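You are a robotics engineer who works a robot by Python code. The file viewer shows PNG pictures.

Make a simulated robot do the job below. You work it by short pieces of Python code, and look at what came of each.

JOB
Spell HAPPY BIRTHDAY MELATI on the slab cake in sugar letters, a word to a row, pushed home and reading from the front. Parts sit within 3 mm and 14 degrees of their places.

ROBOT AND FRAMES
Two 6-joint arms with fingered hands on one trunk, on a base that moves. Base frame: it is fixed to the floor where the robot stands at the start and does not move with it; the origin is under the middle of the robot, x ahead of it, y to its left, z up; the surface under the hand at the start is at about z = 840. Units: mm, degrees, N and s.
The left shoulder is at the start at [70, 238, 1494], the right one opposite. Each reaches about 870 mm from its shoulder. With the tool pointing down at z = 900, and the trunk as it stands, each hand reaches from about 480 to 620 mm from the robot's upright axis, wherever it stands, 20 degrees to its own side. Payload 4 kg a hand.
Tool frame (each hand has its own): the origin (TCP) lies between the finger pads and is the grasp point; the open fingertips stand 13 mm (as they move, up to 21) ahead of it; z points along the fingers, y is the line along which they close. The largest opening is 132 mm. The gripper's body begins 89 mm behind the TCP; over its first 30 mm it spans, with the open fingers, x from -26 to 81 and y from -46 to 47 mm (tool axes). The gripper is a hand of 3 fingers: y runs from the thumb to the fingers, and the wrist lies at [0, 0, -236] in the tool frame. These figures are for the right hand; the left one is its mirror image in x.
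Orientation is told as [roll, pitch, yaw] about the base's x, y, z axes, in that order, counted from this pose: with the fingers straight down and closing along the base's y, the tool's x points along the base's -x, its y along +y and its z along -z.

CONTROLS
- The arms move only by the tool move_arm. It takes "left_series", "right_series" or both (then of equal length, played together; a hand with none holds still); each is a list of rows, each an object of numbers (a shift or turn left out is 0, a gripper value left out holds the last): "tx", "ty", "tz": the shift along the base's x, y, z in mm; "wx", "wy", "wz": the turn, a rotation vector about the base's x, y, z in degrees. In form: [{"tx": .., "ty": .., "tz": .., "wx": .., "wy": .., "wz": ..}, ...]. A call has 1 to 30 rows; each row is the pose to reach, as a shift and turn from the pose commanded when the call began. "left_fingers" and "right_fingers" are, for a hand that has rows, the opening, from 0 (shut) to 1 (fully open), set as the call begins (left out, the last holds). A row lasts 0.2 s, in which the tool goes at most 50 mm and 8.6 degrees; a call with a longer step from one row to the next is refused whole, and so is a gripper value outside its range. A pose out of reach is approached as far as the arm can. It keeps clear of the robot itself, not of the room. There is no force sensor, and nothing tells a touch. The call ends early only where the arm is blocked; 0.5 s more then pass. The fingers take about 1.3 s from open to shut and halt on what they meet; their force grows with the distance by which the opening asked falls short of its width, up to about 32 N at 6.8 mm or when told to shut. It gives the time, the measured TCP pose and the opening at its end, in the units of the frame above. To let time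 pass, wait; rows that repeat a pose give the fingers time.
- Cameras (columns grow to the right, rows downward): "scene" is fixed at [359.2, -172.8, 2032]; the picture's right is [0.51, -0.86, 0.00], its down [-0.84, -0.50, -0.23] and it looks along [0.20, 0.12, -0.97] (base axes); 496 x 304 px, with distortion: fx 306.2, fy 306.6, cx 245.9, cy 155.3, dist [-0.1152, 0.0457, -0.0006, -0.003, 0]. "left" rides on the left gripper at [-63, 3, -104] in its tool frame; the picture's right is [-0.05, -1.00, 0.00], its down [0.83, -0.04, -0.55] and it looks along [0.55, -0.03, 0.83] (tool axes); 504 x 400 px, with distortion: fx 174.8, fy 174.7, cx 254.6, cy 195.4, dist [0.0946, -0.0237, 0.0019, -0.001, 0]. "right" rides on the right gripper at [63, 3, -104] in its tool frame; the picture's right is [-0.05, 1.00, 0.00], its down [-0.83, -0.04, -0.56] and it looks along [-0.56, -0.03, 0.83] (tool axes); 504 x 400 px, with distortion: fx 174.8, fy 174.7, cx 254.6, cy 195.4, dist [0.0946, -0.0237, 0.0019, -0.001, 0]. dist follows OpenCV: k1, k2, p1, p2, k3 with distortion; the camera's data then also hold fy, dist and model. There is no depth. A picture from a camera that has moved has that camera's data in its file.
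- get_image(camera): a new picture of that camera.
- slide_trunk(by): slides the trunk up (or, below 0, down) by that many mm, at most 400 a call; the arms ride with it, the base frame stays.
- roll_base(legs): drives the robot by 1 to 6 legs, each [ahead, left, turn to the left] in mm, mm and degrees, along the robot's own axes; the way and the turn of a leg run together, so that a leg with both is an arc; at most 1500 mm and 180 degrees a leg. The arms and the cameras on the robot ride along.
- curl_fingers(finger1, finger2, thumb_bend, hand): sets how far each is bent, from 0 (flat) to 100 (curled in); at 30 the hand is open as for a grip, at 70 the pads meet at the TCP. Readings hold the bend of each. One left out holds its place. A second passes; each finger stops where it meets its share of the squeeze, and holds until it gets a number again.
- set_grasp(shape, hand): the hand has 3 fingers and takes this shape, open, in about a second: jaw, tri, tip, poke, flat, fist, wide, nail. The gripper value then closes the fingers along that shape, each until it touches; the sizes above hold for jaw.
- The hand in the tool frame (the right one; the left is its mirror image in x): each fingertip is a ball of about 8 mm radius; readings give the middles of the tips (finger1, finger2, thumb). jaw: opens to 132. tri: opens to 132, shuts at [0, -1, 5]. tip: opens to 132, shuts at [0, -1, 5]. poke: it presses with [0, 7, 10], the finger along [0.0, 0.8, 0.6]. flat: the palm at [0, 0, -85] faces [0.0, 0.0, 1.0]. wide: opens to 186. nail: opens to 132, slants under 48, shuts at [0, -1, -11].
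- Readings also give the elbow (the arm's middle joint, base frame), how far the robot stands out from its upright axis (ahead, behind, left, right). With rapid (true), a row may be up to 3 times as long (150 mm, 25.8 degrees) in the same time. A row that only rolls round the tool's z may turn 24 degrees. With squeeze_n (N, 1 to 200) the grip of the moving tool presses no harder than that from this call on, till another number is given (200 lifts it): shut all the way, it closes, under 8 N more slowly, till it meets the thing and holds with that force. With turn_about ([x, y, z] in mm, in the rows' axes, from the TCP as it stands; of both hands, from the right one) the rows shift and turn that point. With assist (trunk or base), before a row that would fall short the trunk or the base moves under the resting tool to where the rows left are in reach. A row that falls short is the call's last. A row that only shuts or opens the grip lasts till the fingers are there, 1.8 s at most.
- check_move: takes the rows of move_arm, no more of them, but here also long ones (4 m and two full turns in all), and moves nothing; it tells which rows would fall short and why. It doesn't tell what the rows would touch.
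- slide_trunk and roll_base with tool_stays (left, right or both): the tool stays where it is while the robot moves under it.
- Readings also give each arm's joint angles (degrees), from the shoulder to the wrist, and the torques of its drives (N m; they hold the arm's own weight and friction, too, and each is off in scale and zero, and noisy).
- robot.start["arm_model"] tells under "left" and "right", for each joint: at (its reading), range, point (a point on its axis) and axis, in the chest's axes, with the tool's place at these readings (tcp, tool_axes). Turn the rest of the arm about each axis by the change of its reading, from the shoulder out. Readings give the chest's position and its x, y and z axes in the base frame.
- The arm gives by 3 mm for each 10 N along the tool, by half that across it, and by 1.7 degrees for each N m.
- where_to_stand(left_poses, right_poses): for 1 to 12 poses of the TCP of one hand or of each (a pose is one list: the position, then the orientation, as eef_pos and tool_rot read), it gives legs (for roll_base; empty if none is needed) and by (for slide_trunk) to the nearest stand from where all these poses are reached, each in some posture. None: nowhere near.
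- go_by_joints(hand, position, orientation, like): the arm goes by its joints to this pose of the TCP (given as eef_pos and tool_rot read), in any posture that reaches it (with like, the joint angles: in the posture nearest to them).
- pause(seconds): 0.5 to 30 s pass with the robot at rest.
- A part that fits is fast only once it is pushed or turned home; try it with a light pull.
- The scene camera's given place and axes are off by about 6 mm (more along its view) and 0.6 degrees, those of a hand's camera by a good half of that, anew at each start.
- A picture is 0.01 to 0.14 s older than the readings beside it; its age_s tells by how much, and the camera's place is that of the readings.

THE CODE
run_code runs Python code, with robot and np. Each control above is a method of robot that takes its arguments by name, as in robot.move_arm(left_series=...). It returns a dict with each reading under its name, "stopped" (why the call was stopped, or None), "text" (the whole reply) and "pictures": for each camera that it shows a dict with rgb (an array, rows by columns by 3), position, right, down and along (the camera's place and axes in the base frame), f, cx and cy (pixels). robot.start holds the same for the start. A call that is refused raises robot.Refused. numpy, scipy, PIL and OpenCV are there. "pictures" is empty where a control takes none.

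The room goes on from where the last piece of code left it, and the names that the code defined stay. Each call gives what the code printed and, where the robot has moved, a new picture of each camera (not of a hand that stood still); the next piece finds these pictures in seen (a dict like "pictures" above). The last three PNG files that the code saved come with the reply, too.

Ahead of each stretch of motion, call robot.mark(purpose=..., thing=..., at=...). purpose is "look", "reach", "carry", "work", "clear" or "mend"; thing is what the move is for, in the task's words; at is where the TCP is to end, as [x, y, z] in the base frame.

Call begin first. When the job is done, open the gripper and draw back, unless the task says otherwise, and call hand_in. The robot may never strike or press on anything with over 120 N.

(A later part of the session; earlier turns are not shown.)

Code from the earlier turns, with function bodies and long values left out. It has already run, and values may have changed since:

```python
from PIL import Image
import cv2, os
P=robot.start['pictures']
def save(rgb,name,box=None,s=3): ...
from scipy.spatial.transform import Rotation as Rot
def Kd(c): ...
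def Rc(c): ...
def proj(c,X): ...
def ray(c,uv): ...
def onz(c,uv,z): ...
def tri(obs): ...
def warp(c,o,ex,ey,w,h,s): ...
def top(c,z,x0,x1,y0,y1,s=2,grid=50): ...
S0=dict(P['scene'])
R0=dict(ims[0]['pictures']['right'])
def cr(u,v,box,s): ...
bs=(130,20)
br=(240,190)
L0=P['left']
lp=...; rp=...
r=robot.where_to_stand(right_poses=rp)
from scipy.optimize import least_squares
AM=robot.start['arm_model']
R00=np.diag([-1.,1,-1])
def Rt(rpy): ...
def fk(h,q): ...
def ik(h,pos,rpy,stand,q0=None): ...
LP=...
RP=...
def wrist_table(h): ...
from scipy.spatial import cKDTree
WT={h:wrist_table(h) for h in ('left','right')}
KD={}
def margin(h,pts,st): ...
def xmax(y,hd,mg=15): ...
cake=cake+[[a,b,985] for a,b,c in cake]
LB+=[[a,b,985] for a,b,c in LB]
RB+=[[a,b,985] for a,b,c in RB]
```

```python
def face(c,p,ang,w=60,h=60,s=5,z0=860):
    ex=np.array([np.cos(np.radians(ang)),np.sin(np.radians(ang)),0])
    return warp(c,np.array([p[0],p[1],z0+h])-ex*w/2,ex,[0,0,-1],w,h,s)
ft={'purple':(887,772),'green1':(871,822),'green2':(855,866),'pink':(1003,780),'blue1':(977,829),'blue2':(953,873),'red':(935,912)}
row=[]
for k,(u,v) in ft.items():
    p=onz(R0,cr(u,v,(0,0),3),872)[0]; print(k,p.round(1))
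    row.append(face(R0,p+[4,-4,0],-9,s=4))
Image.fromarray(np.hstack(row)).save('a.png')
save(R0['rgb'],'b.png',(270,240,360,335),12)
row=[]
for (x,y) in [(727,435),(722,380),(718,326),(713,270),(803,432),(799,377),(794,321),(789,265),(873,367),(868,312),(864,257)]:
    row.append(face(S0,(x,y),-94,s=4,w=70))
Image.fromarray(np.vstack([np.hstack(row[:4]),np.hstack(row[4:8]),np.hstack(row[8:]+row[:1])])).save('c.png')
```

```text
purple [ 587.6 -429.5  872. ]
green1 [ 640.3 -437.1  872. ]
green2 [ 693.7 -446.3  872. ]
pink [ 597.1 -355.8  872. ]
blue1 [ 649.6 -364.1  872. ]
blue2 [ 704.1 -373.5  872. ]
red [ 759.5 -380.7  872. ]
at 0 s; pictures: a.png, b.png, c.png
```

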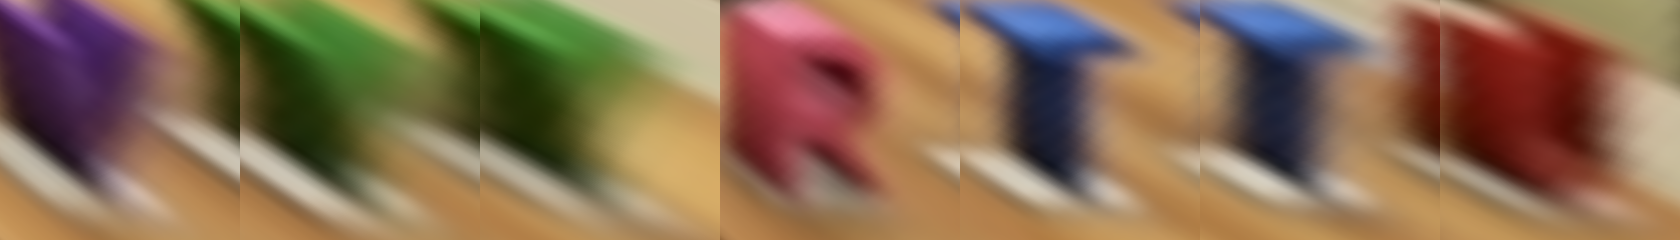

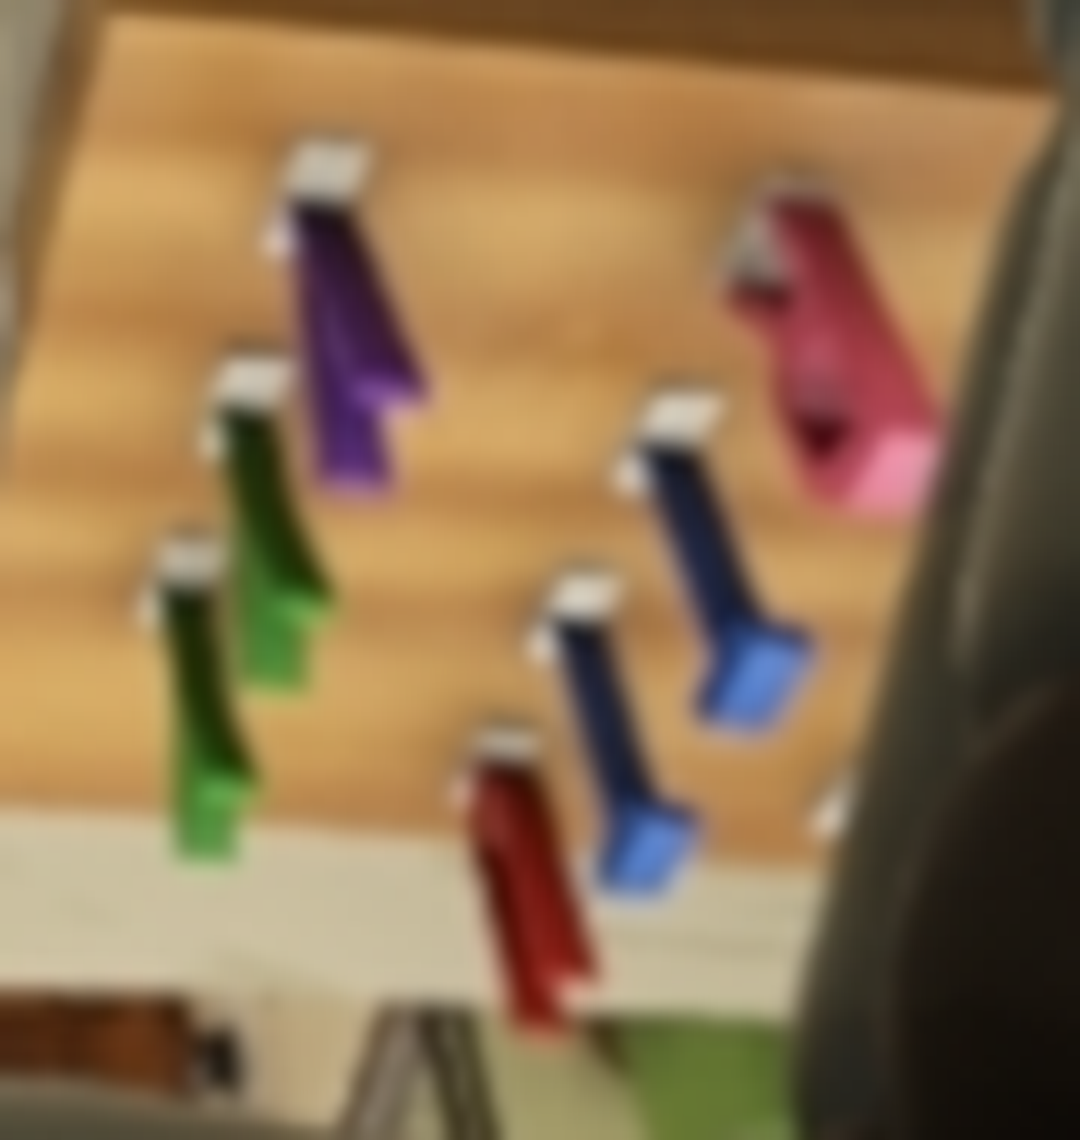

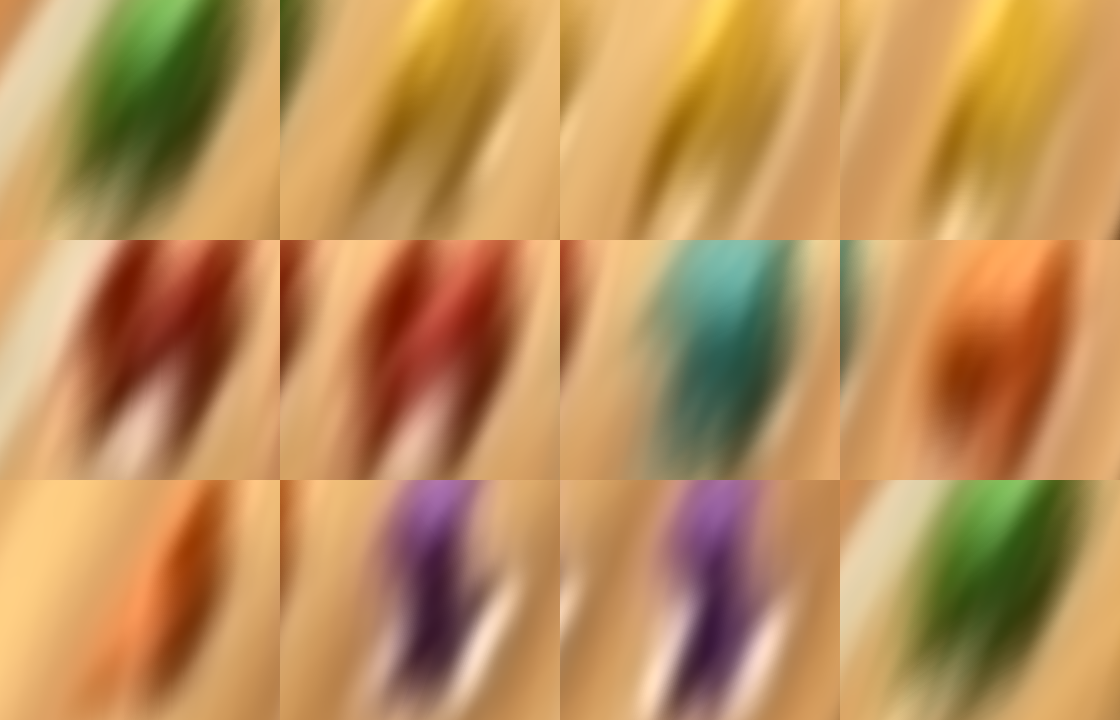

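```python
def rotv(a,th,v):  # rotate v (N,3) about unit a by th (N)
    c=np.cos(th)[:,None]; s=np.sin(th)[:,None]
    return v*c+np.cross(a,v)*s+np.outer(v@a,a)*(1-c)
def ang1(a,u,v):
    up=u-np.outer(u@a,a); vp=v-np.outer(v@a,a)
    return np.arctan2(np.cross(up,vp)@a,(up*vp).sum(1))
PRE={}
for h in AM:
    m=AM[h]; ax=[np.array(a)/max(np.linalg.norm(a),1e-9) for a in m['axis']]; pt=[np.array(p) for p in m['point']]
    g=np.arange(14,145,.25); W=rotv(ax[3],np.radians(g-m['at'][3]),np.tile(pt[5]-pt[3],(len(g),1)))+pt[3]-pt[1]
    d=np.linalg.norm(W,axis=1); PRE[h]=(ax,pt,g,d); print(h,d.max(),g[d.argmax()],d[[24,64,104,144]])
def aik(h,pos,Rg,st):
    """pos (N,3), Rg (N,3,3) base frame, st (N,4) -> q (N,7), margin"""
    m=AM[h]; ax,pt,g,d=PRE[h]; at=np.array(m['at']); N=len(pos); ez=np.array([0,0,1.])
    hd=-np.radians(st[:,2])
    w=rotv(ez,hd,pos-236.3*Rg[:,:,2]-np.c_[st[:,0],st[:,1],st[:,3]])-pt[1]
    tz=rotv(ez,hd,Rg[:,:,2]); ty=rotv(ez,hd,Rg[:,:,1])
    D=np.linalg.norm(w,axis=1); q4=np.interp(-D,-d,g); t4=np.radians(q4-at[3])
    u=rotv(ax[3],t4,np.tile(pt[5]-pt[3],(N,1)))+pt[3]-pt[1]
    w=w*(np.linalg.norm(u,axis=1)/D)[:,None]
    a1,a2=ax[0],ax[1]; cx=np.cross(a1,a2); al=w@a1; be=u@a2
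    ga2=(u*u).sum(1)-al**2-be**2; bad=ga2<0
    ga=np.sqrt(np.maximum(ga2,0))
    sg=np.sign((pt[5]-pt[1])@cx)
    z=np.outer(al,a1)+np.outer(be,a2)+np.outer(sg*ga,cx)
    t2=ang1(a2,u,z); t1=ang1(a1,z,w)
    back=lambda v: rotv(ax[3],-t4,rotv(a2,-t2,rotv(a1,-t1,v)))
    tz=back(tz); ty=back(ty); z0=np.array(m['tool_axes'][2]); y0=np.array(m['tool_axes'][1])
    a5,a6=ax[4],ax[5]; cx=np.cross(a5,a6); al=tz@a5; be=np.full(N,z0@a6)
    zz=np.outer(al,a5)+np.outer(be,a6)+np.outer(np.sign(z0@cx)*np.sqrt(np.maximum(1-al**2-be**2,0)),cx)
    t6=ang1(a6,np.tile(z0,(N,1)),zz); t5=ang1(a5,zz,tz)
    t7=ang1(ax[6],np.tile(y0,(N,1)),rotv(a6,-t6,rotv(a5,-t5,ty)))
    q=np.degrees(np.c_[t1,t2,0*t1,t4,t5,t6,t7])+at; q[:,6]=(q[:,6]+180)%360-180
    mg=np.minimum.reduce([q[:,1]+23,115-abs(q[:,5]),(d.max()-8-D)/3,144-q4,172-abs(q[:,6])+3])
    mg[bad]=-50
    return q,mg
def aik1(h,p,R,st):
    q,m=aik(h,np.array([p],float),np.array([R]),np.array([st],float)); return q[0].round(0),m[0].round(1)
print(aik1('left',[808,435,900],Rt([0,0,-94]),(140,40,-22,1300)),aik1('right',[585,-437,900],Rt([0,0,-8]),(150,0,-5,1300)))
# slots from the scene picture
g=cv2.cvtColor(S0['rgb'],cv2.COLOR_RGB2GRAY).astype(float)
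rows_px=[[(512,461),(553,488),(593,515),(634,543),(675,570)],[(402,487),(442,513),(482,541),(522,568),(563,597),(604,624),(646,653),(687,682)],[(390,580),(430,608),(471,636),(512,665),(553,694),(595,723)]]
def cen(img,uv,r=3):
    u,v=int(round(uv[0])),int(round(uv[1])); w=img[v-r:v+r+1,u-r:u+r+1]; w=np.clip(np.percentile(w,70)-w-8,0,None)
    yy,xx=np.mgrid[-r:r+1,-r:r+1]; return np.array([u+(w*xx).sum()/w.sum(),v+(w*yy).sum()/w.sum()])
SLpx=[[cen(g,cr(u,v,bs,5)) for u,v in r] for r in rows_px]
SL0=[onz(S0,np.array(r),909) for r in SLpx]
for r in SL0: print(r[:,:2].round(1).tolist())
```

```text
left 638.513818038805 14.0 [636.69537178 629.79142797 618.09472173 601.69429129]
right 638.6650654913022 14.0 [636.83940996 629.92256993 618.21195177 601.79669861]
(array([ 26.,  50.,   0.,  61.,  44., -96.,  -4.]), np.float64(17.6)) (array([  15.,   31.,    0.,   98.,   32., -112.,  -83.]), np.float64(3.4))
[[711.4, 97.6], [708.3, 59.4], [704.8, 21.2], [701.5, -17.3], [698.5, -54.9]]
[[649.6, 160.6], [646.5, 122.7], [643.4, 84.4], [640.2, 45.8], [636.9, 7.8], [633.4, -30.1], [630.5, -68.9], [627.3, -106.9]]
[[580.3, 128.1], [577.1, 89.8], [573.9, 51.5], [570.5, 13.5], [567.2, -24.3], [564.0, -63.3]]
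at 0 s; pictures: none, as the robot has not moved
```

```python
def RzR(a): return Rot.from_euler('z',a,degrees=True).as_matrix()
def Rtool(yaw,tilt=0):  # tilt about the tool's y (closing) axis; + moves the wrist toward tool -x
    return Rt([0,0,yaw])@Rot.from_euler('y',tilt,degrees=True).as_matrix()
RJ={'M':([607,-285],(2,0)),'P1':([720,-303],(0,2)),'P2':([778,-312],(0,3)),'R':([600,-358],(1,2)),'T1':([653,-366],(1,3)),'T2':([707,-375],(2,4)),'Y1':([644,-439],(0,4)),'Y2':([697,-448],(1,7))}
LJ={'A1':([713,270],(1,6)),'A2':([718,326],(2,3)),'A3':([722,380],(0,1)),'B':([727,435],(1,0)),'D':([789,265],(1,5)),'E':([794,321],(2,1)),'H1':([799,377],(1,4)),'H2':([803,432],(0,0)),'I1':([864,257],(2,5)),'I2':([868,312],(1,1)),'L':([873,367],(2,2))}
def stands(hs,ys):
    return np.array([(round(xmax(y,hd)-dx),y,hd,z) for hd in hs for y in ys for dx in (0,20,40,70,100) for z in range(1250,1495,20)],float)
def jobm(h,J,ST,yp,yq,tilt):
    out={}
    N=len(ST)
    for k,(p,(r,i)) in J.items():
        s=SL0[r][i]; ms=[]
        for pos,yw in (([*p,900],yp),([*p,960],yp),([*s[:2],938],yq),([*s[:2],1000],yq)):
            ms.append(aik(h,np.tile(pos,(N,1)).astype(float),np.tile(Rtool(yw,tilt),(N,1,1)),ST)[1])
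        out[k]=np.min(ms,0)
    return out
STr=stands(range(-10,71,5),range(-400,301,25))
for tilt in (0,10,20,-10):
    M=jobm('right',RJ,STr,-9,-94.5,tilt); A=np.array(list(M.values()))
    i=A.min(0).argmax(); print('tilt',tilt,'best all',STr[i],dict(zip(M,A[:,i].round(0))))
    print('   each',{k:(v.max().round(0),STr[v.argmax()].tolist()) for k,v in M.items()})
STl=stands(range(-70,11,5),range(-100,451,25))
for tilt in (0,10,20,30,-10,-20,-30):
    M=jobm('left',LJ,STl,-94,-274.5,tilt); A=np.array(list(M.values()))
    i=A.min(0).argmax(); print('tilt',tilt,'best all',STl[i],dict(zip(M,A[:,i].round(0))))
    print('   each',{k:(v.max().round(0)) for k,v in M.items()})
```

```text
tilt 0 best all [  79. -125.   35. 1490.] {'M': np.float64(4.0), 'P1': np.float64(5.0), 'P2': np.float64(4.0), 'R': np.float64(7.0), 'T1': np.float64(15.0), 'T2': np.float64(10.0), 'Y1': np.float64(16.0), 'Y2': np.float64(10.0)}
   each {'M': (np.float64(19.0), [130.0, 25.0, 70.0, 1490.0]), 'P1': (np.float64(19.0), [53.0, -100.0, 55.0, 1490.0]), 'P2': (np.float64(20.0), [96.0, -250.0, 65.0, 1490.0]), 'R': (np.float64(20.0), [124.0, -50.0, 70.0, 1490.0]), 'T1': (np.float64(16.0), [59.0, -125.0, 40.0, 1490.0]), 'T2': (np.float64(17.0), [26.0, -375.0, 70.0, 1490.0]), 'Y1': (np.float64(18.0), [43.0, -75.0, 40.0, 1490.0]), 'Y2': (np.float64(19.0), [13.0, -300.0, 60.0, 1490.0])}
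tilt 10 best all [  69. -250.   40. 1410.] {'M': np.float64(4.0), 'P1': np.float64(6.0), 'P2': np.float64(5.0), 'R': np.float64(5.0), 'T1': np.float64(15.0), 'T2': np.float64(7.0), 'Y1': np.float64(14.0), 'Y2': np.float64(6.0)}
   each {'M': (np.float64(23.0), [-9.0, -125.0, 55.0, 1490.0]), 'P1': (np.float64(23.0), [90.0, -225.0, 60.0, 1490.0]), 'P2': (np.float64(21.0), [96.0, -375.0, 70.0, 1430.0]), 'R': (np.float64(22.0), [79.0, -150.0, 45.0, 1490.0]), 'T1': (np.float64(24.0), [44.0, -200.0, 55.0, 1490.0]), 'T2': (np.float64(23.0), [74.0, -400.0, 70.0, 1490.0]), 'Y1': (np.float64(23.0), [77.0, -175.0, 45.0, 1490.0]), 'Y2': (np.float64(24.0), [64.0, -400.0, 65.0, 1490.0])}
tilt 20 best all [  69. -250.   40. 1350.] {'M': np.float64(-1.0), 'P1': np.float64(-2.0), 'P2': np.float64(0.0), 'R': np.float64(14.0), 'T1': np.float64(8.0), 'T2': np.float64(2.0), 'Y1': np.float64(11.0), 'Y2': np.float64(6.0)}
   each {'M': (np.float64(31.0), [70.0, -225.0, 60.0, 1490.0]), 'P1': (np.float64(25.0), [88.0, -350.0, 65.0, 1410.0]), 'P2': (np.float64(18.0), [88.0, -350.0, 65.0, 1350.0]), 'R': (np.float64(29.0), [81.0, -175.0, 50.0, 1490.0]), 'T1': (np.float64(28.0), [83.0, -300.0, 60.0, 1470.0]), 'T2': (np.float64(23.0), [86.0, -375.0, 65.0, 1450.0]), 'Y1': (np.float64(28.0), [73.0, -275.0, 50.0, 1450.0]), 'Y2': (np.float64(25.0), [75.0, -400.0, 60.0, 1430.0])}
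tilt -10 best all [  69.  -25.   30. 1490.] {'M': np.float64(4.0), 'P1': np.float64(4.0), 'P2': np.float64(5.0), 'R': np.float64(8.0), 'T1': np.float64(11.0), 'T2': np.float64(4.0), 'Y1': np.float64(12.0), 'Y2': np.float64(6.0)}
   each {'M': (np.float64(27.0), [60.0, 25.0, 70.0, 1490.0]), 'P1': (np.float64(14.0), [24.0, -25.0, 50.0, 1490.0]), 'P2': (np.float64(14.0), [56.0, -150.0, 60.0, 1490.0]), 'R': (np.float64(31.0), [108.0, 0.0, 70.0, 1470.0]), 'T1': (np.float64(30.0), [124.0, -50.0, 70.0, 1490.0]), 'T2': (np.float64(13.0), [19.0, -100.0, 70.0, 1490.0]), 'Y1': (np.float64(35.0), [117.0, -125.0, 70.0, 1490.0]), 'Y2': (np.float64(13.0), [-20.0, -250.0, 55.0, 1490.0])}
tilt 0 best all [ 115.  300.  -45. 1430.] {'A1': np.float64(1.0), 'A2': np.float64(5.0), 'A3': np.float64(10.0), 'B': np.float64(0.0), 'D': np.float64(10.0), 'E': np.float64(1.0), 'H1': np.float64(10.0), 'H2': np.float64(8.0), 'I1': np.float64(-0.0), 'I2': np.float64(1.0), 'L': np.float64(4.0)}
   each {'A1': np.float64(19.0), 'A2': np.float64(17.0), 'A3': np.float64(19.0), 'B': np.float64(21.0), 'D': np.float64(17.0), 'E': np.float64(19.0), 'H1': np.float64(17.0), 'H2': np.float64(19.0), 'I1': np.float64(12.0), 'I2': np.float64(17.0), 'L': np.float64(10.0)}
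tilt 10 best all [ 117.  325.  -50. 1410.] {'A1': np.float64(3.0), 'A2': np.float64(7.0), 'A3': np.float64(12.0), 'B': np.float64(8.0), 'D': np.float64(9.0), 'E': np.float64(2.0), 'H1': np.float64(10.0), 'H2': np.float64(10.0), 'I1': np.float64(2.0), 'I2': np.float64(6.0), 'L': np.float64(4.0)}
   each {'A1': np.float64(29.0), 'A2': np.float64(27.0), 'A3': np.float64(29.0), 'B': np.float64(32.0), 'D': np.float64(28.0), 'E': np.float64(28.0), 'H1': np.float64(24.0), 'H2': np.float64(28.0), 'I1': np.float64(16.0), 'I2': np.float64(25.0), 'L': np.float64(15.0)}
tilt 20 best all [ 111.  250.  -50. 1430.] {'A1': np.float64(3.0), 'A2': np.float64(10.0), 'A3': np.float64(21.0), 'B': np.float64(30.0), 'D': np.float64(8.0), 'E': np.float64(12.0), 'H1': np.float64(18.0), 'H2': np.float64(25.0), 'I1': np.float64(-0.0), 'I2': np.float64(3.0), 'L': np.float64(4.0)}
   each {'A1': np.float64(41.0), 'A2': np.float64(35.0), 'A3': np.float64(40.0), 'B': np.float64(38.0), 'D': np.float64(33.0), 'E': np.float64(25.0), 'H1': np.float64(31.0), 'H2': np.float64(33.0), 'I1': np.float64(20.0), 'I2': np.float64(19.0), 'L': np.float64(21.0)}
tilt 30 best all [ 115.  275.  -55. 1430.] {'A1': np.float64(-4.0), 'A2': np.float64(1.0), 'A3': np.float64(10.0), 'B': np.float64(23.0), 'D': np.float64(4.0), 'E': np.float64(6.0), 'H1': np.float64(11.0), 'H2': np.float64(20.0), 'I1': np.float64(-3.0), 'I2': np.float64(1.0), 'L': np.float64(4.0)}
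   each {'A1': np.float64(35.0), 'A2': np.float64(30.0), 'A3': np.float64(39.0), 'B': np.float64(34.0), 'D': np.float64(27.0), 'E': np.float64(21.0), 'H1': np.float64(30.0), 'H2': np.float64(31.0), 'I1': np.float64(19.0), 'I2': np.float64(8.0), 'L': np.float64(17.0)}
tilt -10 best all [ 112.  250.  -40. 1430.] {'A1': np.float64(-4.0), 'A2': np.float64(0.0), 'A3': np.float64(7.0), 'B': np.float64(-4.0), 'D': np.float64(5.0), 'E': np.float64(-2.0), 'H1': np.float64(6.0), 'H2': np.float64(4.0), 'I1': np.float64(-3.0), 'I2': np.float64(-2.0), 'L': np.float64(-1.0)}
   each {'A1': np.float64(15.0), 'A2': np.float64(18.0), 'A3': np.float64(17.0), 'B': np.float64(12.0), 'D': np.float64(12.0), 'E': np.float64(11.0), 'H1': np.float64(11.0), 'H2': np.float64(12.0), 'I1': np.float64(9.0), 'I2': np.float64(10.0), 'L': np.float64(8.0)}
tilt -20 best all [ 111.  200.  -35. 1410.] {'A1': np.float64(-6.0), 'A2': np.float64(-5.0), 'A3': np.float64(3.0), 'B': np.float64(-8.0), 'D': np.float64(2.0), 'E': np.float64(-4.0), 'H1': np.float64(1.0), 'H2': np.float64(0.0), 'I1': np.float64(-7.0), 'I2': np.float64(-6.0), 'L': np.float64(-7.0)}
   each {'A1': np.float64(13.0), 'A2': np.float64(12.0), 'A3': np.float64(16.0), 'B': np.float64(16.0), 'D': np.float64(8.0), 'E': np.float64(6.0), 'H1': np.float64(7.0), 'H2': np.float64(8.0), 'I1': np.float64(5.0), 'I2': np.float64(4.0), 'L': np.float64(4.0)}
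tilt -30 best all [ 114.  175.  -30. 1370.] {'A1': np.float64(-12.0), 'A2': np.float64(-12.0), 'A3': np.float64(-0.0), 'B': np.float64(-9.0), 'D': np.float64(-4.0), 'E': np.float64(-9.0), 'H1': np.float64(-3.0), 'H2': np.float64(-3.0), 'I1': np.float64(-12.0), 'I2': np.float64(-7.0), 'L': np.float64(-11.0)}
   each {'A1': np.float64(5.0), 'A2': np.float64(5.0), 'A3': np.float64(7.0), 'B': np.float64(8.0), 'D': np.float64(3.0), 'E': np.float64(3.0), 'H1': np.float64(2.0), 'H2': np.float64(3.0), 'I1': np.float64(-1.0), 'I2': np.float64(1.0), 'L': np.float64(-1.0)}
at 0 s; pictures: none, as the robot has not moved
```

```python
print('left furniture corner',tri([(S0,(73,85)),(L0,(68,34))]), onz(S0,[(73,85),(150,0),(6,33)],0), onz(L0,[(68,34),(0,24)],0))
print('rear cabinets',onz(L0,[(220,229),(300,235),(100,215),(480,245)],0))
print('right things',onz(R0,[(90,283),(75,300),(185,312)],0))
ST=np.array([(x,y,hd,z) for hd in range(28,46,2) for y in range(-220,-60,10) for x in (xmax(y,hd,22),) for z in (1494,1470,1450)],float)
M=jobm('right',RJ,ST,-9,-94.8,0); A=np.array(list(M.values()))
for i in np.argsort(-A.min(0))[:10]: print(ST[i].round(0),A[:,i].round(1))
```

```text
left furniture corner (array([ 596.28120776, 1588.97331168, -158.03993201]), [array([-0.4,  0.1]), array([ 0.2, -0.5])]) [[ 581.27316275 1459.60730779    0.        ]
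 [1488.550841   1391.05107706    0.        ]
 [ 662.92023738 2248.41545827    0.        ]] [[ 582.05784066 1472.36039418    0.        ]
 [ 606.35858046 1770.67878871    0.        ]]
rear cabinets [[ -676.8712424    844.69377924     0.        ]
 [ -714.78871304    97.6424259      0.        ]
 [ -546.6470155   1802.21759321     0.        ]
 [ -716.13141043 -1508.82672073     0.        ]]
right things [[ 1993.44644757 -2247.89227841     0.        ]
 [ 2284.4714118  -2559.76406509     0.        ]
 [ 2708.50250815 -1482.80102183     0.        ]]
[  72. -130.   36. 1470.] [ 5.1  6.7  6.2  8.9 14.1  6.1 13.4  7.4]
[  75.  -90.   34. 1470.] [ 4.9 11.6  4.8 14.9 11.9  5.1 12.3  7.8]
[  71. -140.   36. 1470.] [ 4.7  4.9  6.1  6.6 15.   6.6 13.8  7.4]
[  74. -100.   34. 1470.] [ 4.4  9.8  4.9 12.9 12.7  5.5 12.6  7.5]
[  72. -130.   40. 1494.] [ 9.6  7.5  4.3  9.7 16.2  9.3 16.6 12.6]
[  71. -140.   40. 1494.] [ 9.1  5.7  4.3  7.6 15.6  9.6 16.9 12.2]
[  73. -110.   34. 1470.] [ 4.   8.1  4.9 10.8 13.5  5.9 13.   7.3]
[  70. -150.   40. 1494.] [ 7.6  3.8  4.2  5.4 13.6 10.  16.8 12. ]
[  73. -120.   34. 1470.] [ 3.6  6.2  4.9  8.6 14.3  6.4 13.5  7.2]
[  69. -160.   38. 1470.] [ 5.9  3.4  7.2  4.6 13.2  6.9 14.3  7.6]
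at 0 s; pictures: none, as the robot has not moved
```

```python
def snap(cam,n=4):
    ims=[robot.get_image(camera=cam)['pictures'][cam] for i in range(n)]
    c=dict(ims[-1]); c['rgb']=np.mean([i['rgb'] for i in ims],0).round().astype(np.uint8); return c
def show(r,h=None):
    print('t',r['time'],'stopped',r['stopped'],'base',r['robot x, y, heading'],'chest',r['chest position'])
    for hh in ([h] if h else ['left','right']):
        print(hh,r[hh+'_eef_pos'],r[hh+'_tool_rot'],'w',r[hh+'_gripper_width'],'q',r[hh+'_joint angles'])
robot.mark(purpose='reach',thing='sugar letters on the right board',at=[664,-284,987])
r=robot.roll_base(legs=[[20.3,-153.6,40]]); last=r
print(r['text'])
R1=snap('right'); S1=snap('scene')
save(R1['rgb'],'a.png',None,3)
```

```text
time: 2.5
left_eef_pos: [21.2, 591.3, 1068.5]
left_tool_rot: [-0.1, 0.1, 40.1]
left_gripper_width: 131.9
left_shape: jaw
left_bend: [30.0, 30.0, 30.0]
left_fingertips: [[-12.1, 73.8, 4.9], [12.5, 74.7, 4.8], [-0.1, -75.5, 4.1]]
left_joint angles: [7.3, 56.4, 0.0, 77.6, 55.7, -90.3, 79.7]
left_joint torques: [8.79, 13.55, -0.11, 2.68, -0.1, -0.03, 0.02]
left_elbow: [-162.3, 332.6, 1322.9]
right_eef_pos: [663.8, -281.4, 985.4]
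right_tool_rot: [-0.1, 0.1, 40.1]
right_gripper_width: 132.2
right_shape: jaw
right_bend: [30.0, 30.0, 30.0]
right_fingertips: [[11.9, 73.7, 5.3], [-12.1, 73.8, 5.5], [-0.9, -75.4, 4.5]]
right_joint angles: [-14.5, 53.5, 0.0, 95.3, 52.6, -78.7, -85.7]
right_joint torques: [4.83, 15.39, 0.31, 4.88, 0.03, -0.01, -0.37]
right_elbow: [427.8, -482.7, 1302.0]
trunk travel left (down, up): [-940.0, 0.0]
robot x, y, heading: [68.8, -137.2, 40.2]
stands out: [517.0, 260.0, 670.0, 581.0]
chest position: [71.1, -130.7, 1494.1]
chest axes: [[0.7649, 0.6442, -0.0015], [-0.6442, 0.7649, -0.0008], [0.0006, 0.0016, 1.0]]
at 3 s; pictures: scene, right, left, a.png
```

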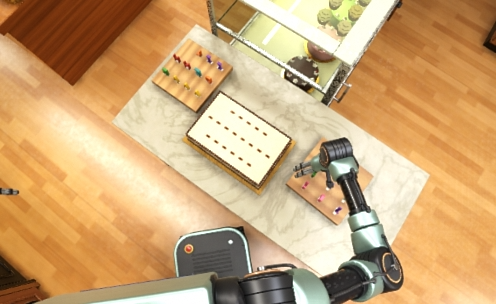

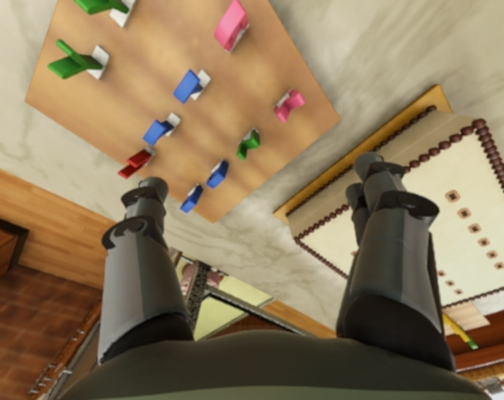

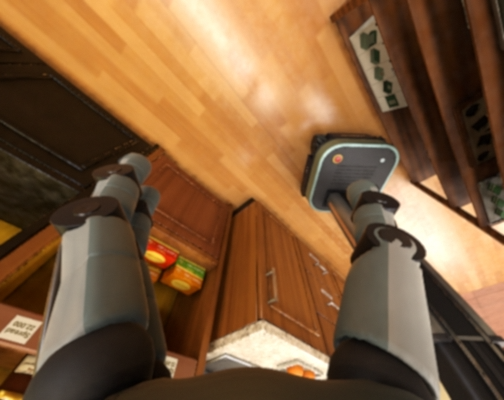

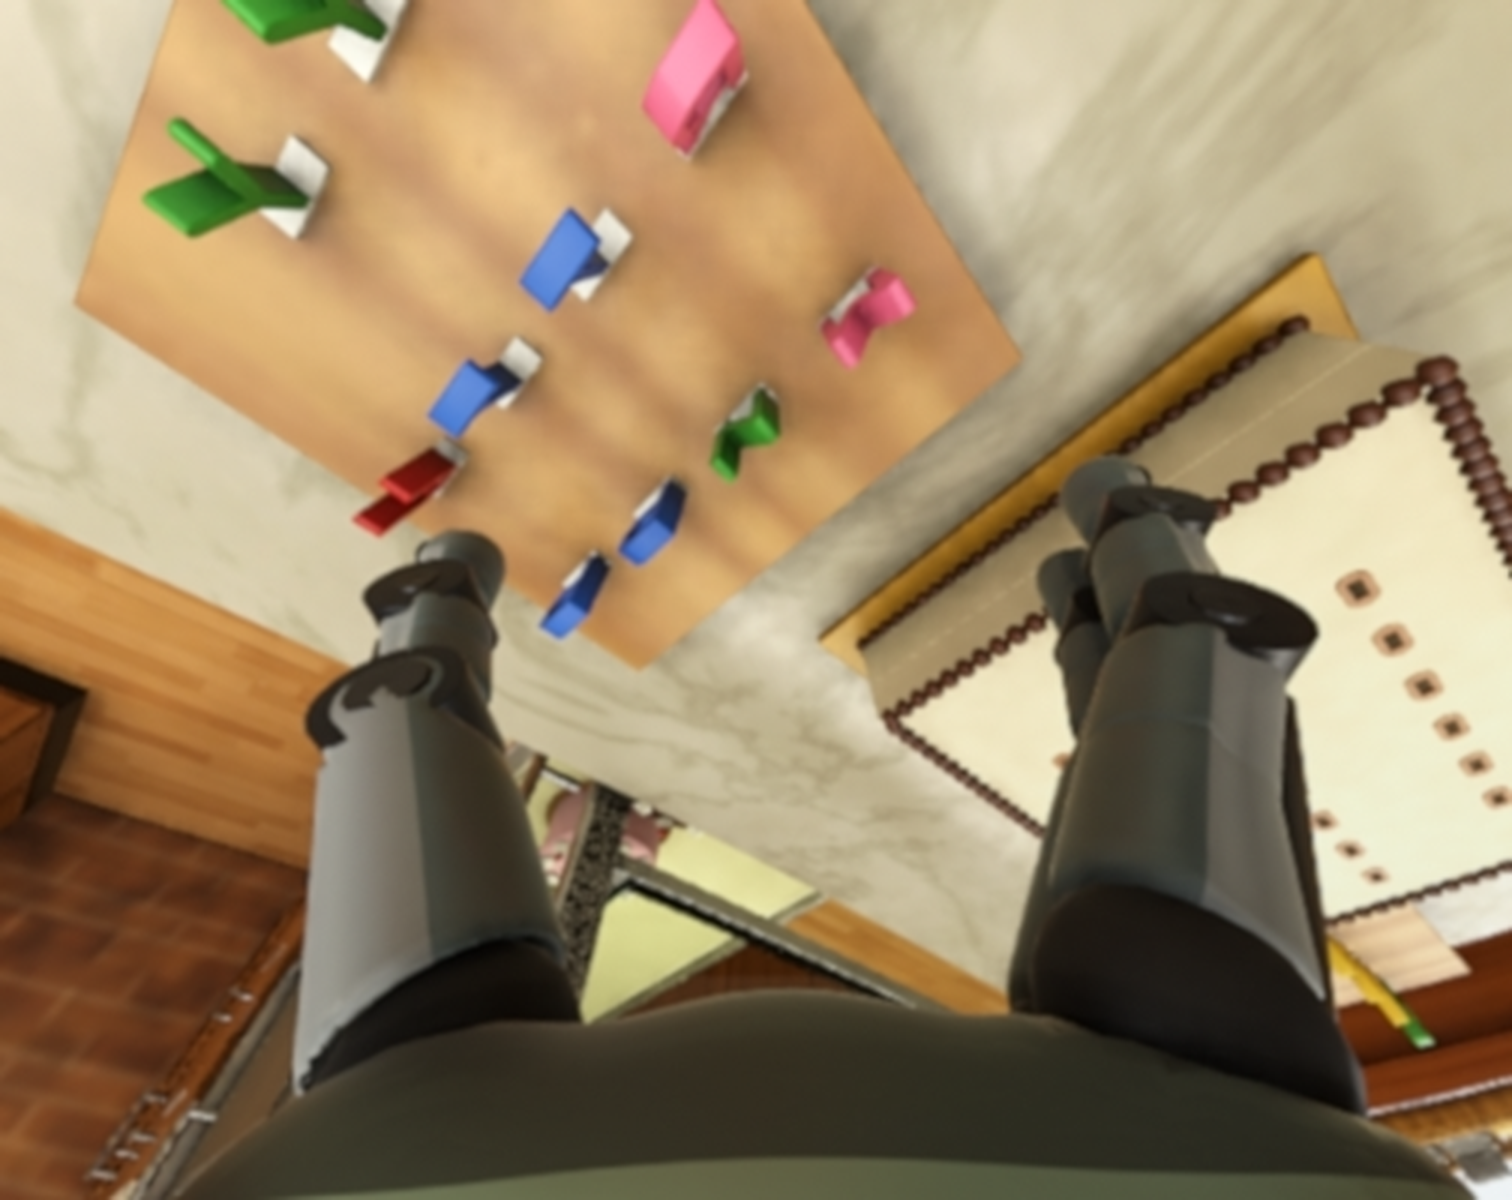

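```python
Image.fromarray(top(R1,909,500,740,-160,160,4.5)).save('a.png')
Image.fromarray(top(R1,873,540,830,-510,-210,4)).save('b.png')
b3=(0,0)
print('corner far right',tri([(R0,cr(116,582,br,5)),(R1,cr(76,302,b3,3))]),tri([(S0,cr(1217,782,bs,5)),(R1,cr(76,302,b3,3))]))
print('corner near left',tri([(S0,cr(781,820,bs,5)),(R1,cr(1022,355,b3,3))]))
print('corner far left',tri([(S0,cr(963,587,bs,5)),(R1,cr(641,670,b3,3))]))
print('cake board',tri([(R0,cr(1152,88,br,5)),(R1,cr(1313,254,b3,3))]))
for i,uv in enumerate([(1358,588),(1393,640),(1423,686),(1451,727),(1476,764),(1498,798)]):
    print(tri([(S0,SLpx[2][5-i]),(R1,cr(*uv,b3,3))]))
```

```text
corner far right (array([ 783.97943158, -497.06674965,  863.97204982]), [array([ 0.1, -0.2]), array([-0.7, -0. ])]) (array([ 788.67889113, -507.58058972,  852.51476778]), [array([-0.2, -1. ]), array([-2.1, -4. ])])
corner near left (array([ 582.64743645, -218.20415238,  870.89487008]), [array([-0. , -1.2]), array([ 1.4, -4.7])])
corner far left (array([ 812.2232811 , -254.3941049 ,  876.89864302]), [array([-0.5,  0.1]), array([-1.4,  0.2])])
cake board (array([ 500.71716555, -147.64031402,  844.39833892]), [array([2.1, 0.1]), array([-2.4, -0.3])])
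(array([567.58983431, -62.10450079, 908.45284568]), [array([ 0.2, -0.9]), array([ 2.3, -2.7])])
(array([570.87773508, -23.14443169, 907.90146466]), [array([ 0.2, -0.9]), array([ 2.3, -2.4])])
(array([574.35462206,  14.67755123, 907.69215966]), [array([ 0.3, -0.9]), array([ 2.3, -2.2])])
(array([577.65891878,  52.58842258, 907.63090667]), [array([ 0.3, -0.9]), array([ 2.1, -2. ])])
(array([580.87336349,  90.91936922, 907.38493995]), [array([ 0.3, -0.9]), array([ 2. , -1.8])])
(array([584.21637639, 129.33945508, 907.2633201 ]), [array([ 0.3, -0.9]), array([ 2. , -1.7])])
at 3 s; pictures: a.png, b.png
```

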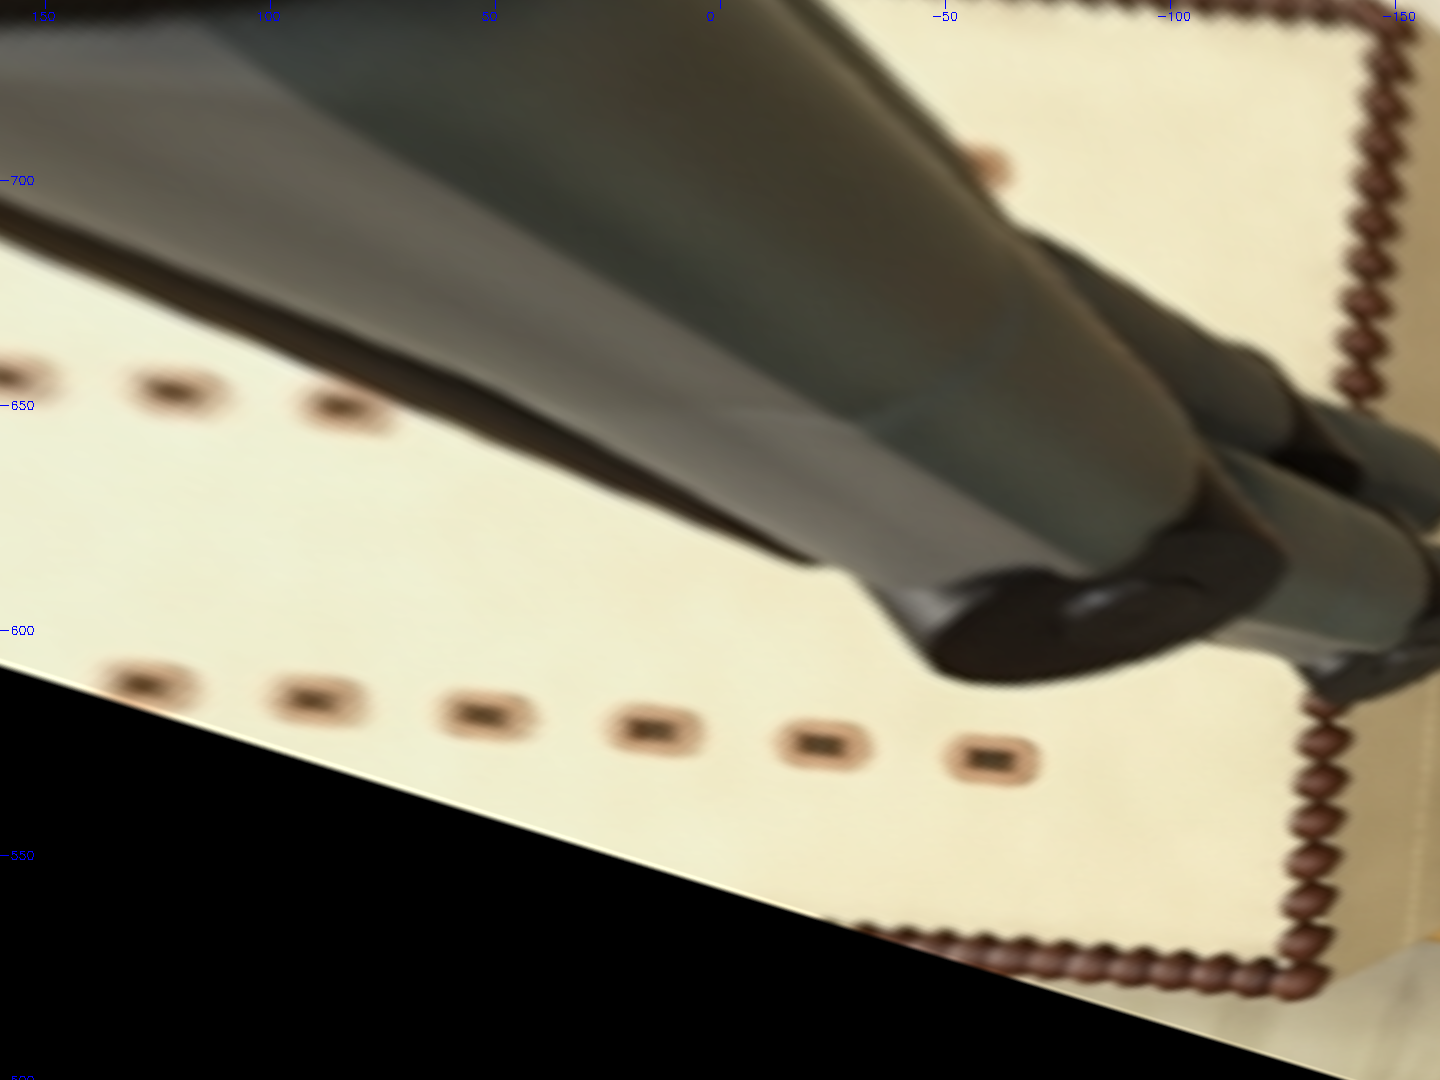

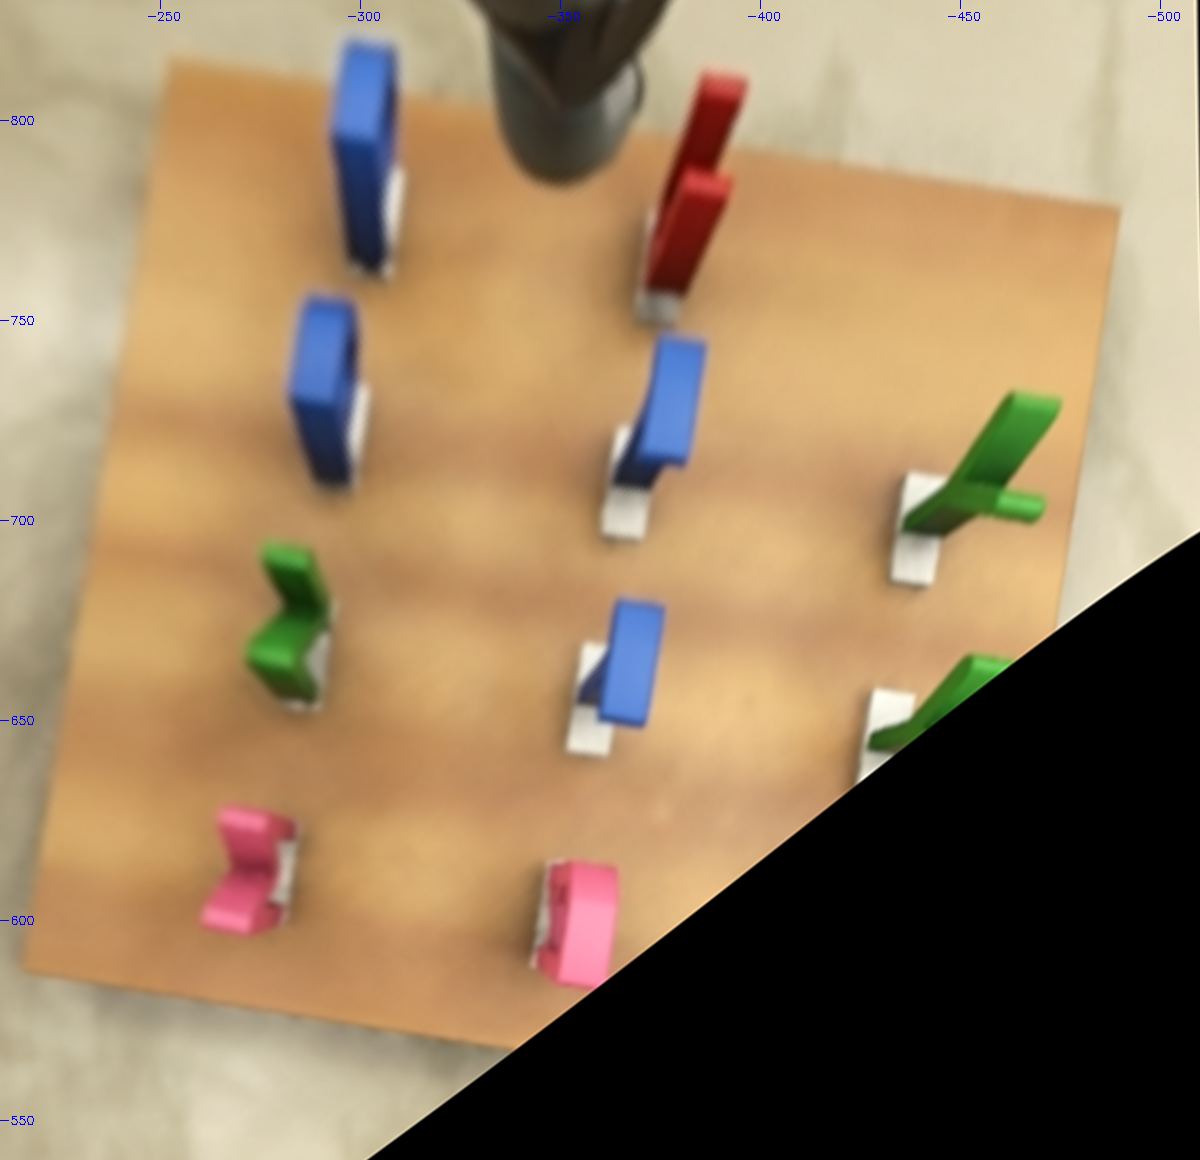

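```python
CMD={'right':np.array([*last['right_eef_pos'],40.1,0.]),'left':np.array([*last['left_eef_pos'],40.1,0.])}  # x,y,z,yaw,tilt
LOG=[]
def path(a,wps,vmax=45,amax=8,blend=25,v_end=12,v_start=14):
    K=[np.array(a,float)]+[np.array(w,float) for w in wps]
    Wt=np.array([1,1,1,vmax/amax,vmax/amax])
    dist=lambda p,q: max(np.linalg.norm((p-q)[:3]),np.linalg.norm(((p-q)*Wt)[3:]))
    pts=[K[0]]
    for i in range(1,len(K)-1):
        d0=dist(K[i-1],K[i]); d1=dist(K[i],K[i+1]); b=blend[i-1] if hasattr(blend,'__len__') else blend
        A=K[i]+(K[i-1]-K[i])*min(b/d0,.5); B=K[i]+(K[i+1]-K[i])*min(b/d1,.5)
        for t in np.linspace(0,1,12): pts.append((1-t)**2*A+2*t*(1-t)*K[i]+t*t*B)
    pts.append(K[-1]); pts=np.array(pts)
    s=np.r_[0,np.cumsum([dist(pts[i],pts[i+1])+1e-9 for i in range(len(pts)-1)])]; L=s[-1]
    ss=np.linspace(0,L,400); acc=14.
    v=np.minimum.reduce([np.full(400,float(vmax)),np.sqrt(v_start**2*.4+2*acc*ss*(v_start/14)),np.sqrt(v_end**2*.4+2*acc*(L-ss)*(v_end/14))])
    T=np.r_[0,np.cumsum(np.diff(ss)/(v[1:]+v[:-1])*2)]; n=max(1,int(np.ceil(T[-1])))
    sk=np.interp(np.arange(1,n+1)/n*T[-1],T,ss)
    return np.array([np.interp(sk,s,pts[:,j]) for j in range(5)]).T
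def rows_of(h,Pp):
    a=CMD[h]; Ra=Rtool(a[3],a[4]); out=[]
    for p in Pp:
        w=Rot.from_matrix(Rtool(p[3],p[4])@Ra.T).as_rotvec(degrees=True); n=np.linalg.norm(w)
        if abs(p[3]-a[3])>170 and w[2]*(p[3]-a[3])<0: w=w*(n-360)/n
        out.append(dict(tx=float(p[0]-a[0]),ty=float(p[1]-a[1]),tz=float(p[2]-a[2]),wx=float(w[0]),wy=float(w[1]),wz=float(w[2])))
    return out
def stand_now():
    c=last['chest position']; ax=last['chest axes'][0]; return [c[0],c[1],np.degrees(np.arctan2(ax[1],ax[0])),c[2]]
def pmarg(h,Pp):
    return aik(h,Pp[:,:3].copy(),np.array([Rtool(p[3],p[4]) for p in Pp]),np.tile(stand_now(),(len(Pp),1)))
def play(h,Pp,fingers=None,quiet=False,**kw):
    global last
    Pp=np.array(Pp,float); args={h+'_series':rows_of(h,Pp)}
    if fingers is not None: args[h+'_fingers']=float(fingers)
    r=robot.move_arm(**args,**kw); last=r
    CMD[h]=Pp[-1].copy(); e=np.array(r[h+'_eef_pos'])-CMD[h][:3]
    er=Rot.from_matrix(Rt(r[h+'_tool_rot'])@Rtool(*CMD[h][3:]).T).as_rotvec(degrees=True)
    LOG.append((h,CMD[h].copy(),e,er,r))
    if not quiet: print(f"t={r['time']} n={len(Pp)} cmd={CMD[h].round(1)} err={e.round(1)} rot={er.round(2)} w={r[h+'_gripper_width']} chestz={r['chest position'][2]} stop={r['stopped']}")
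    if r['stopped']: print(r['text']); raise RuntimeError('stopped')
    return r
def go(h,wps,fingers=None,kw={},**pk):
    Pp=path(CMD[h],wps,**pk); q,m=pmarg(h,Pp)
    if m.min()<0: print('margin',m.round(0),q[m.argmin()].round(0))
    if m.min()<-2: raise RuntimeError('reach')
    return play(h,Pp,fingers,**kw)
VIEWS={'right':[],'left':[]}
def look(h,n=4):
    c=snap(h,n); c['tcp']=np.array(last[h+'_eef_pos']); c['rpy']=np.array(last[h+'_tool_rot']); c['cmd']=CMD[h].copy(); c['tips']=np.array(last[h+'_fingertips']); c['w']=last[h+'_gripper_width']
    VIEWS[h].append(c); return c
R0.update(tcp=np.array(robot.start['right_eef_pos']),rpy=np.array(robot.start['right_tool_rot'])); R1.update(tcp=np.array(last['right_eef_pos']),rpy=np.array(last['right_tool_rot']))
robot.mark(purpose='reach',thing='sugar letter T',at=[655,-360,950])
r=go('right',[[655,-360,950,-8.7,0]],fingers=0.27)
print(r['right_fingertips'],r['right_bend'])
R2=look('right'); save(R2['rgb'],'a.png',None,3)
```

```text
t=5.4 n=9 cmd=[ 655.  -360.   950.    -8.7    0. ] err=[-0.4 -0.9  1.3] rot=[-0.08  0.11  0.2 ] w=35.6 chestz=1494.3 stop=None
[[12.2, 26.6, 5.2], [-11.7, 25.5, 4.6], [0.3, -25.9, 5.1]] [59.0, 59.0, 59.0]
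at 5 s; pictures: scene, right, a.png
```

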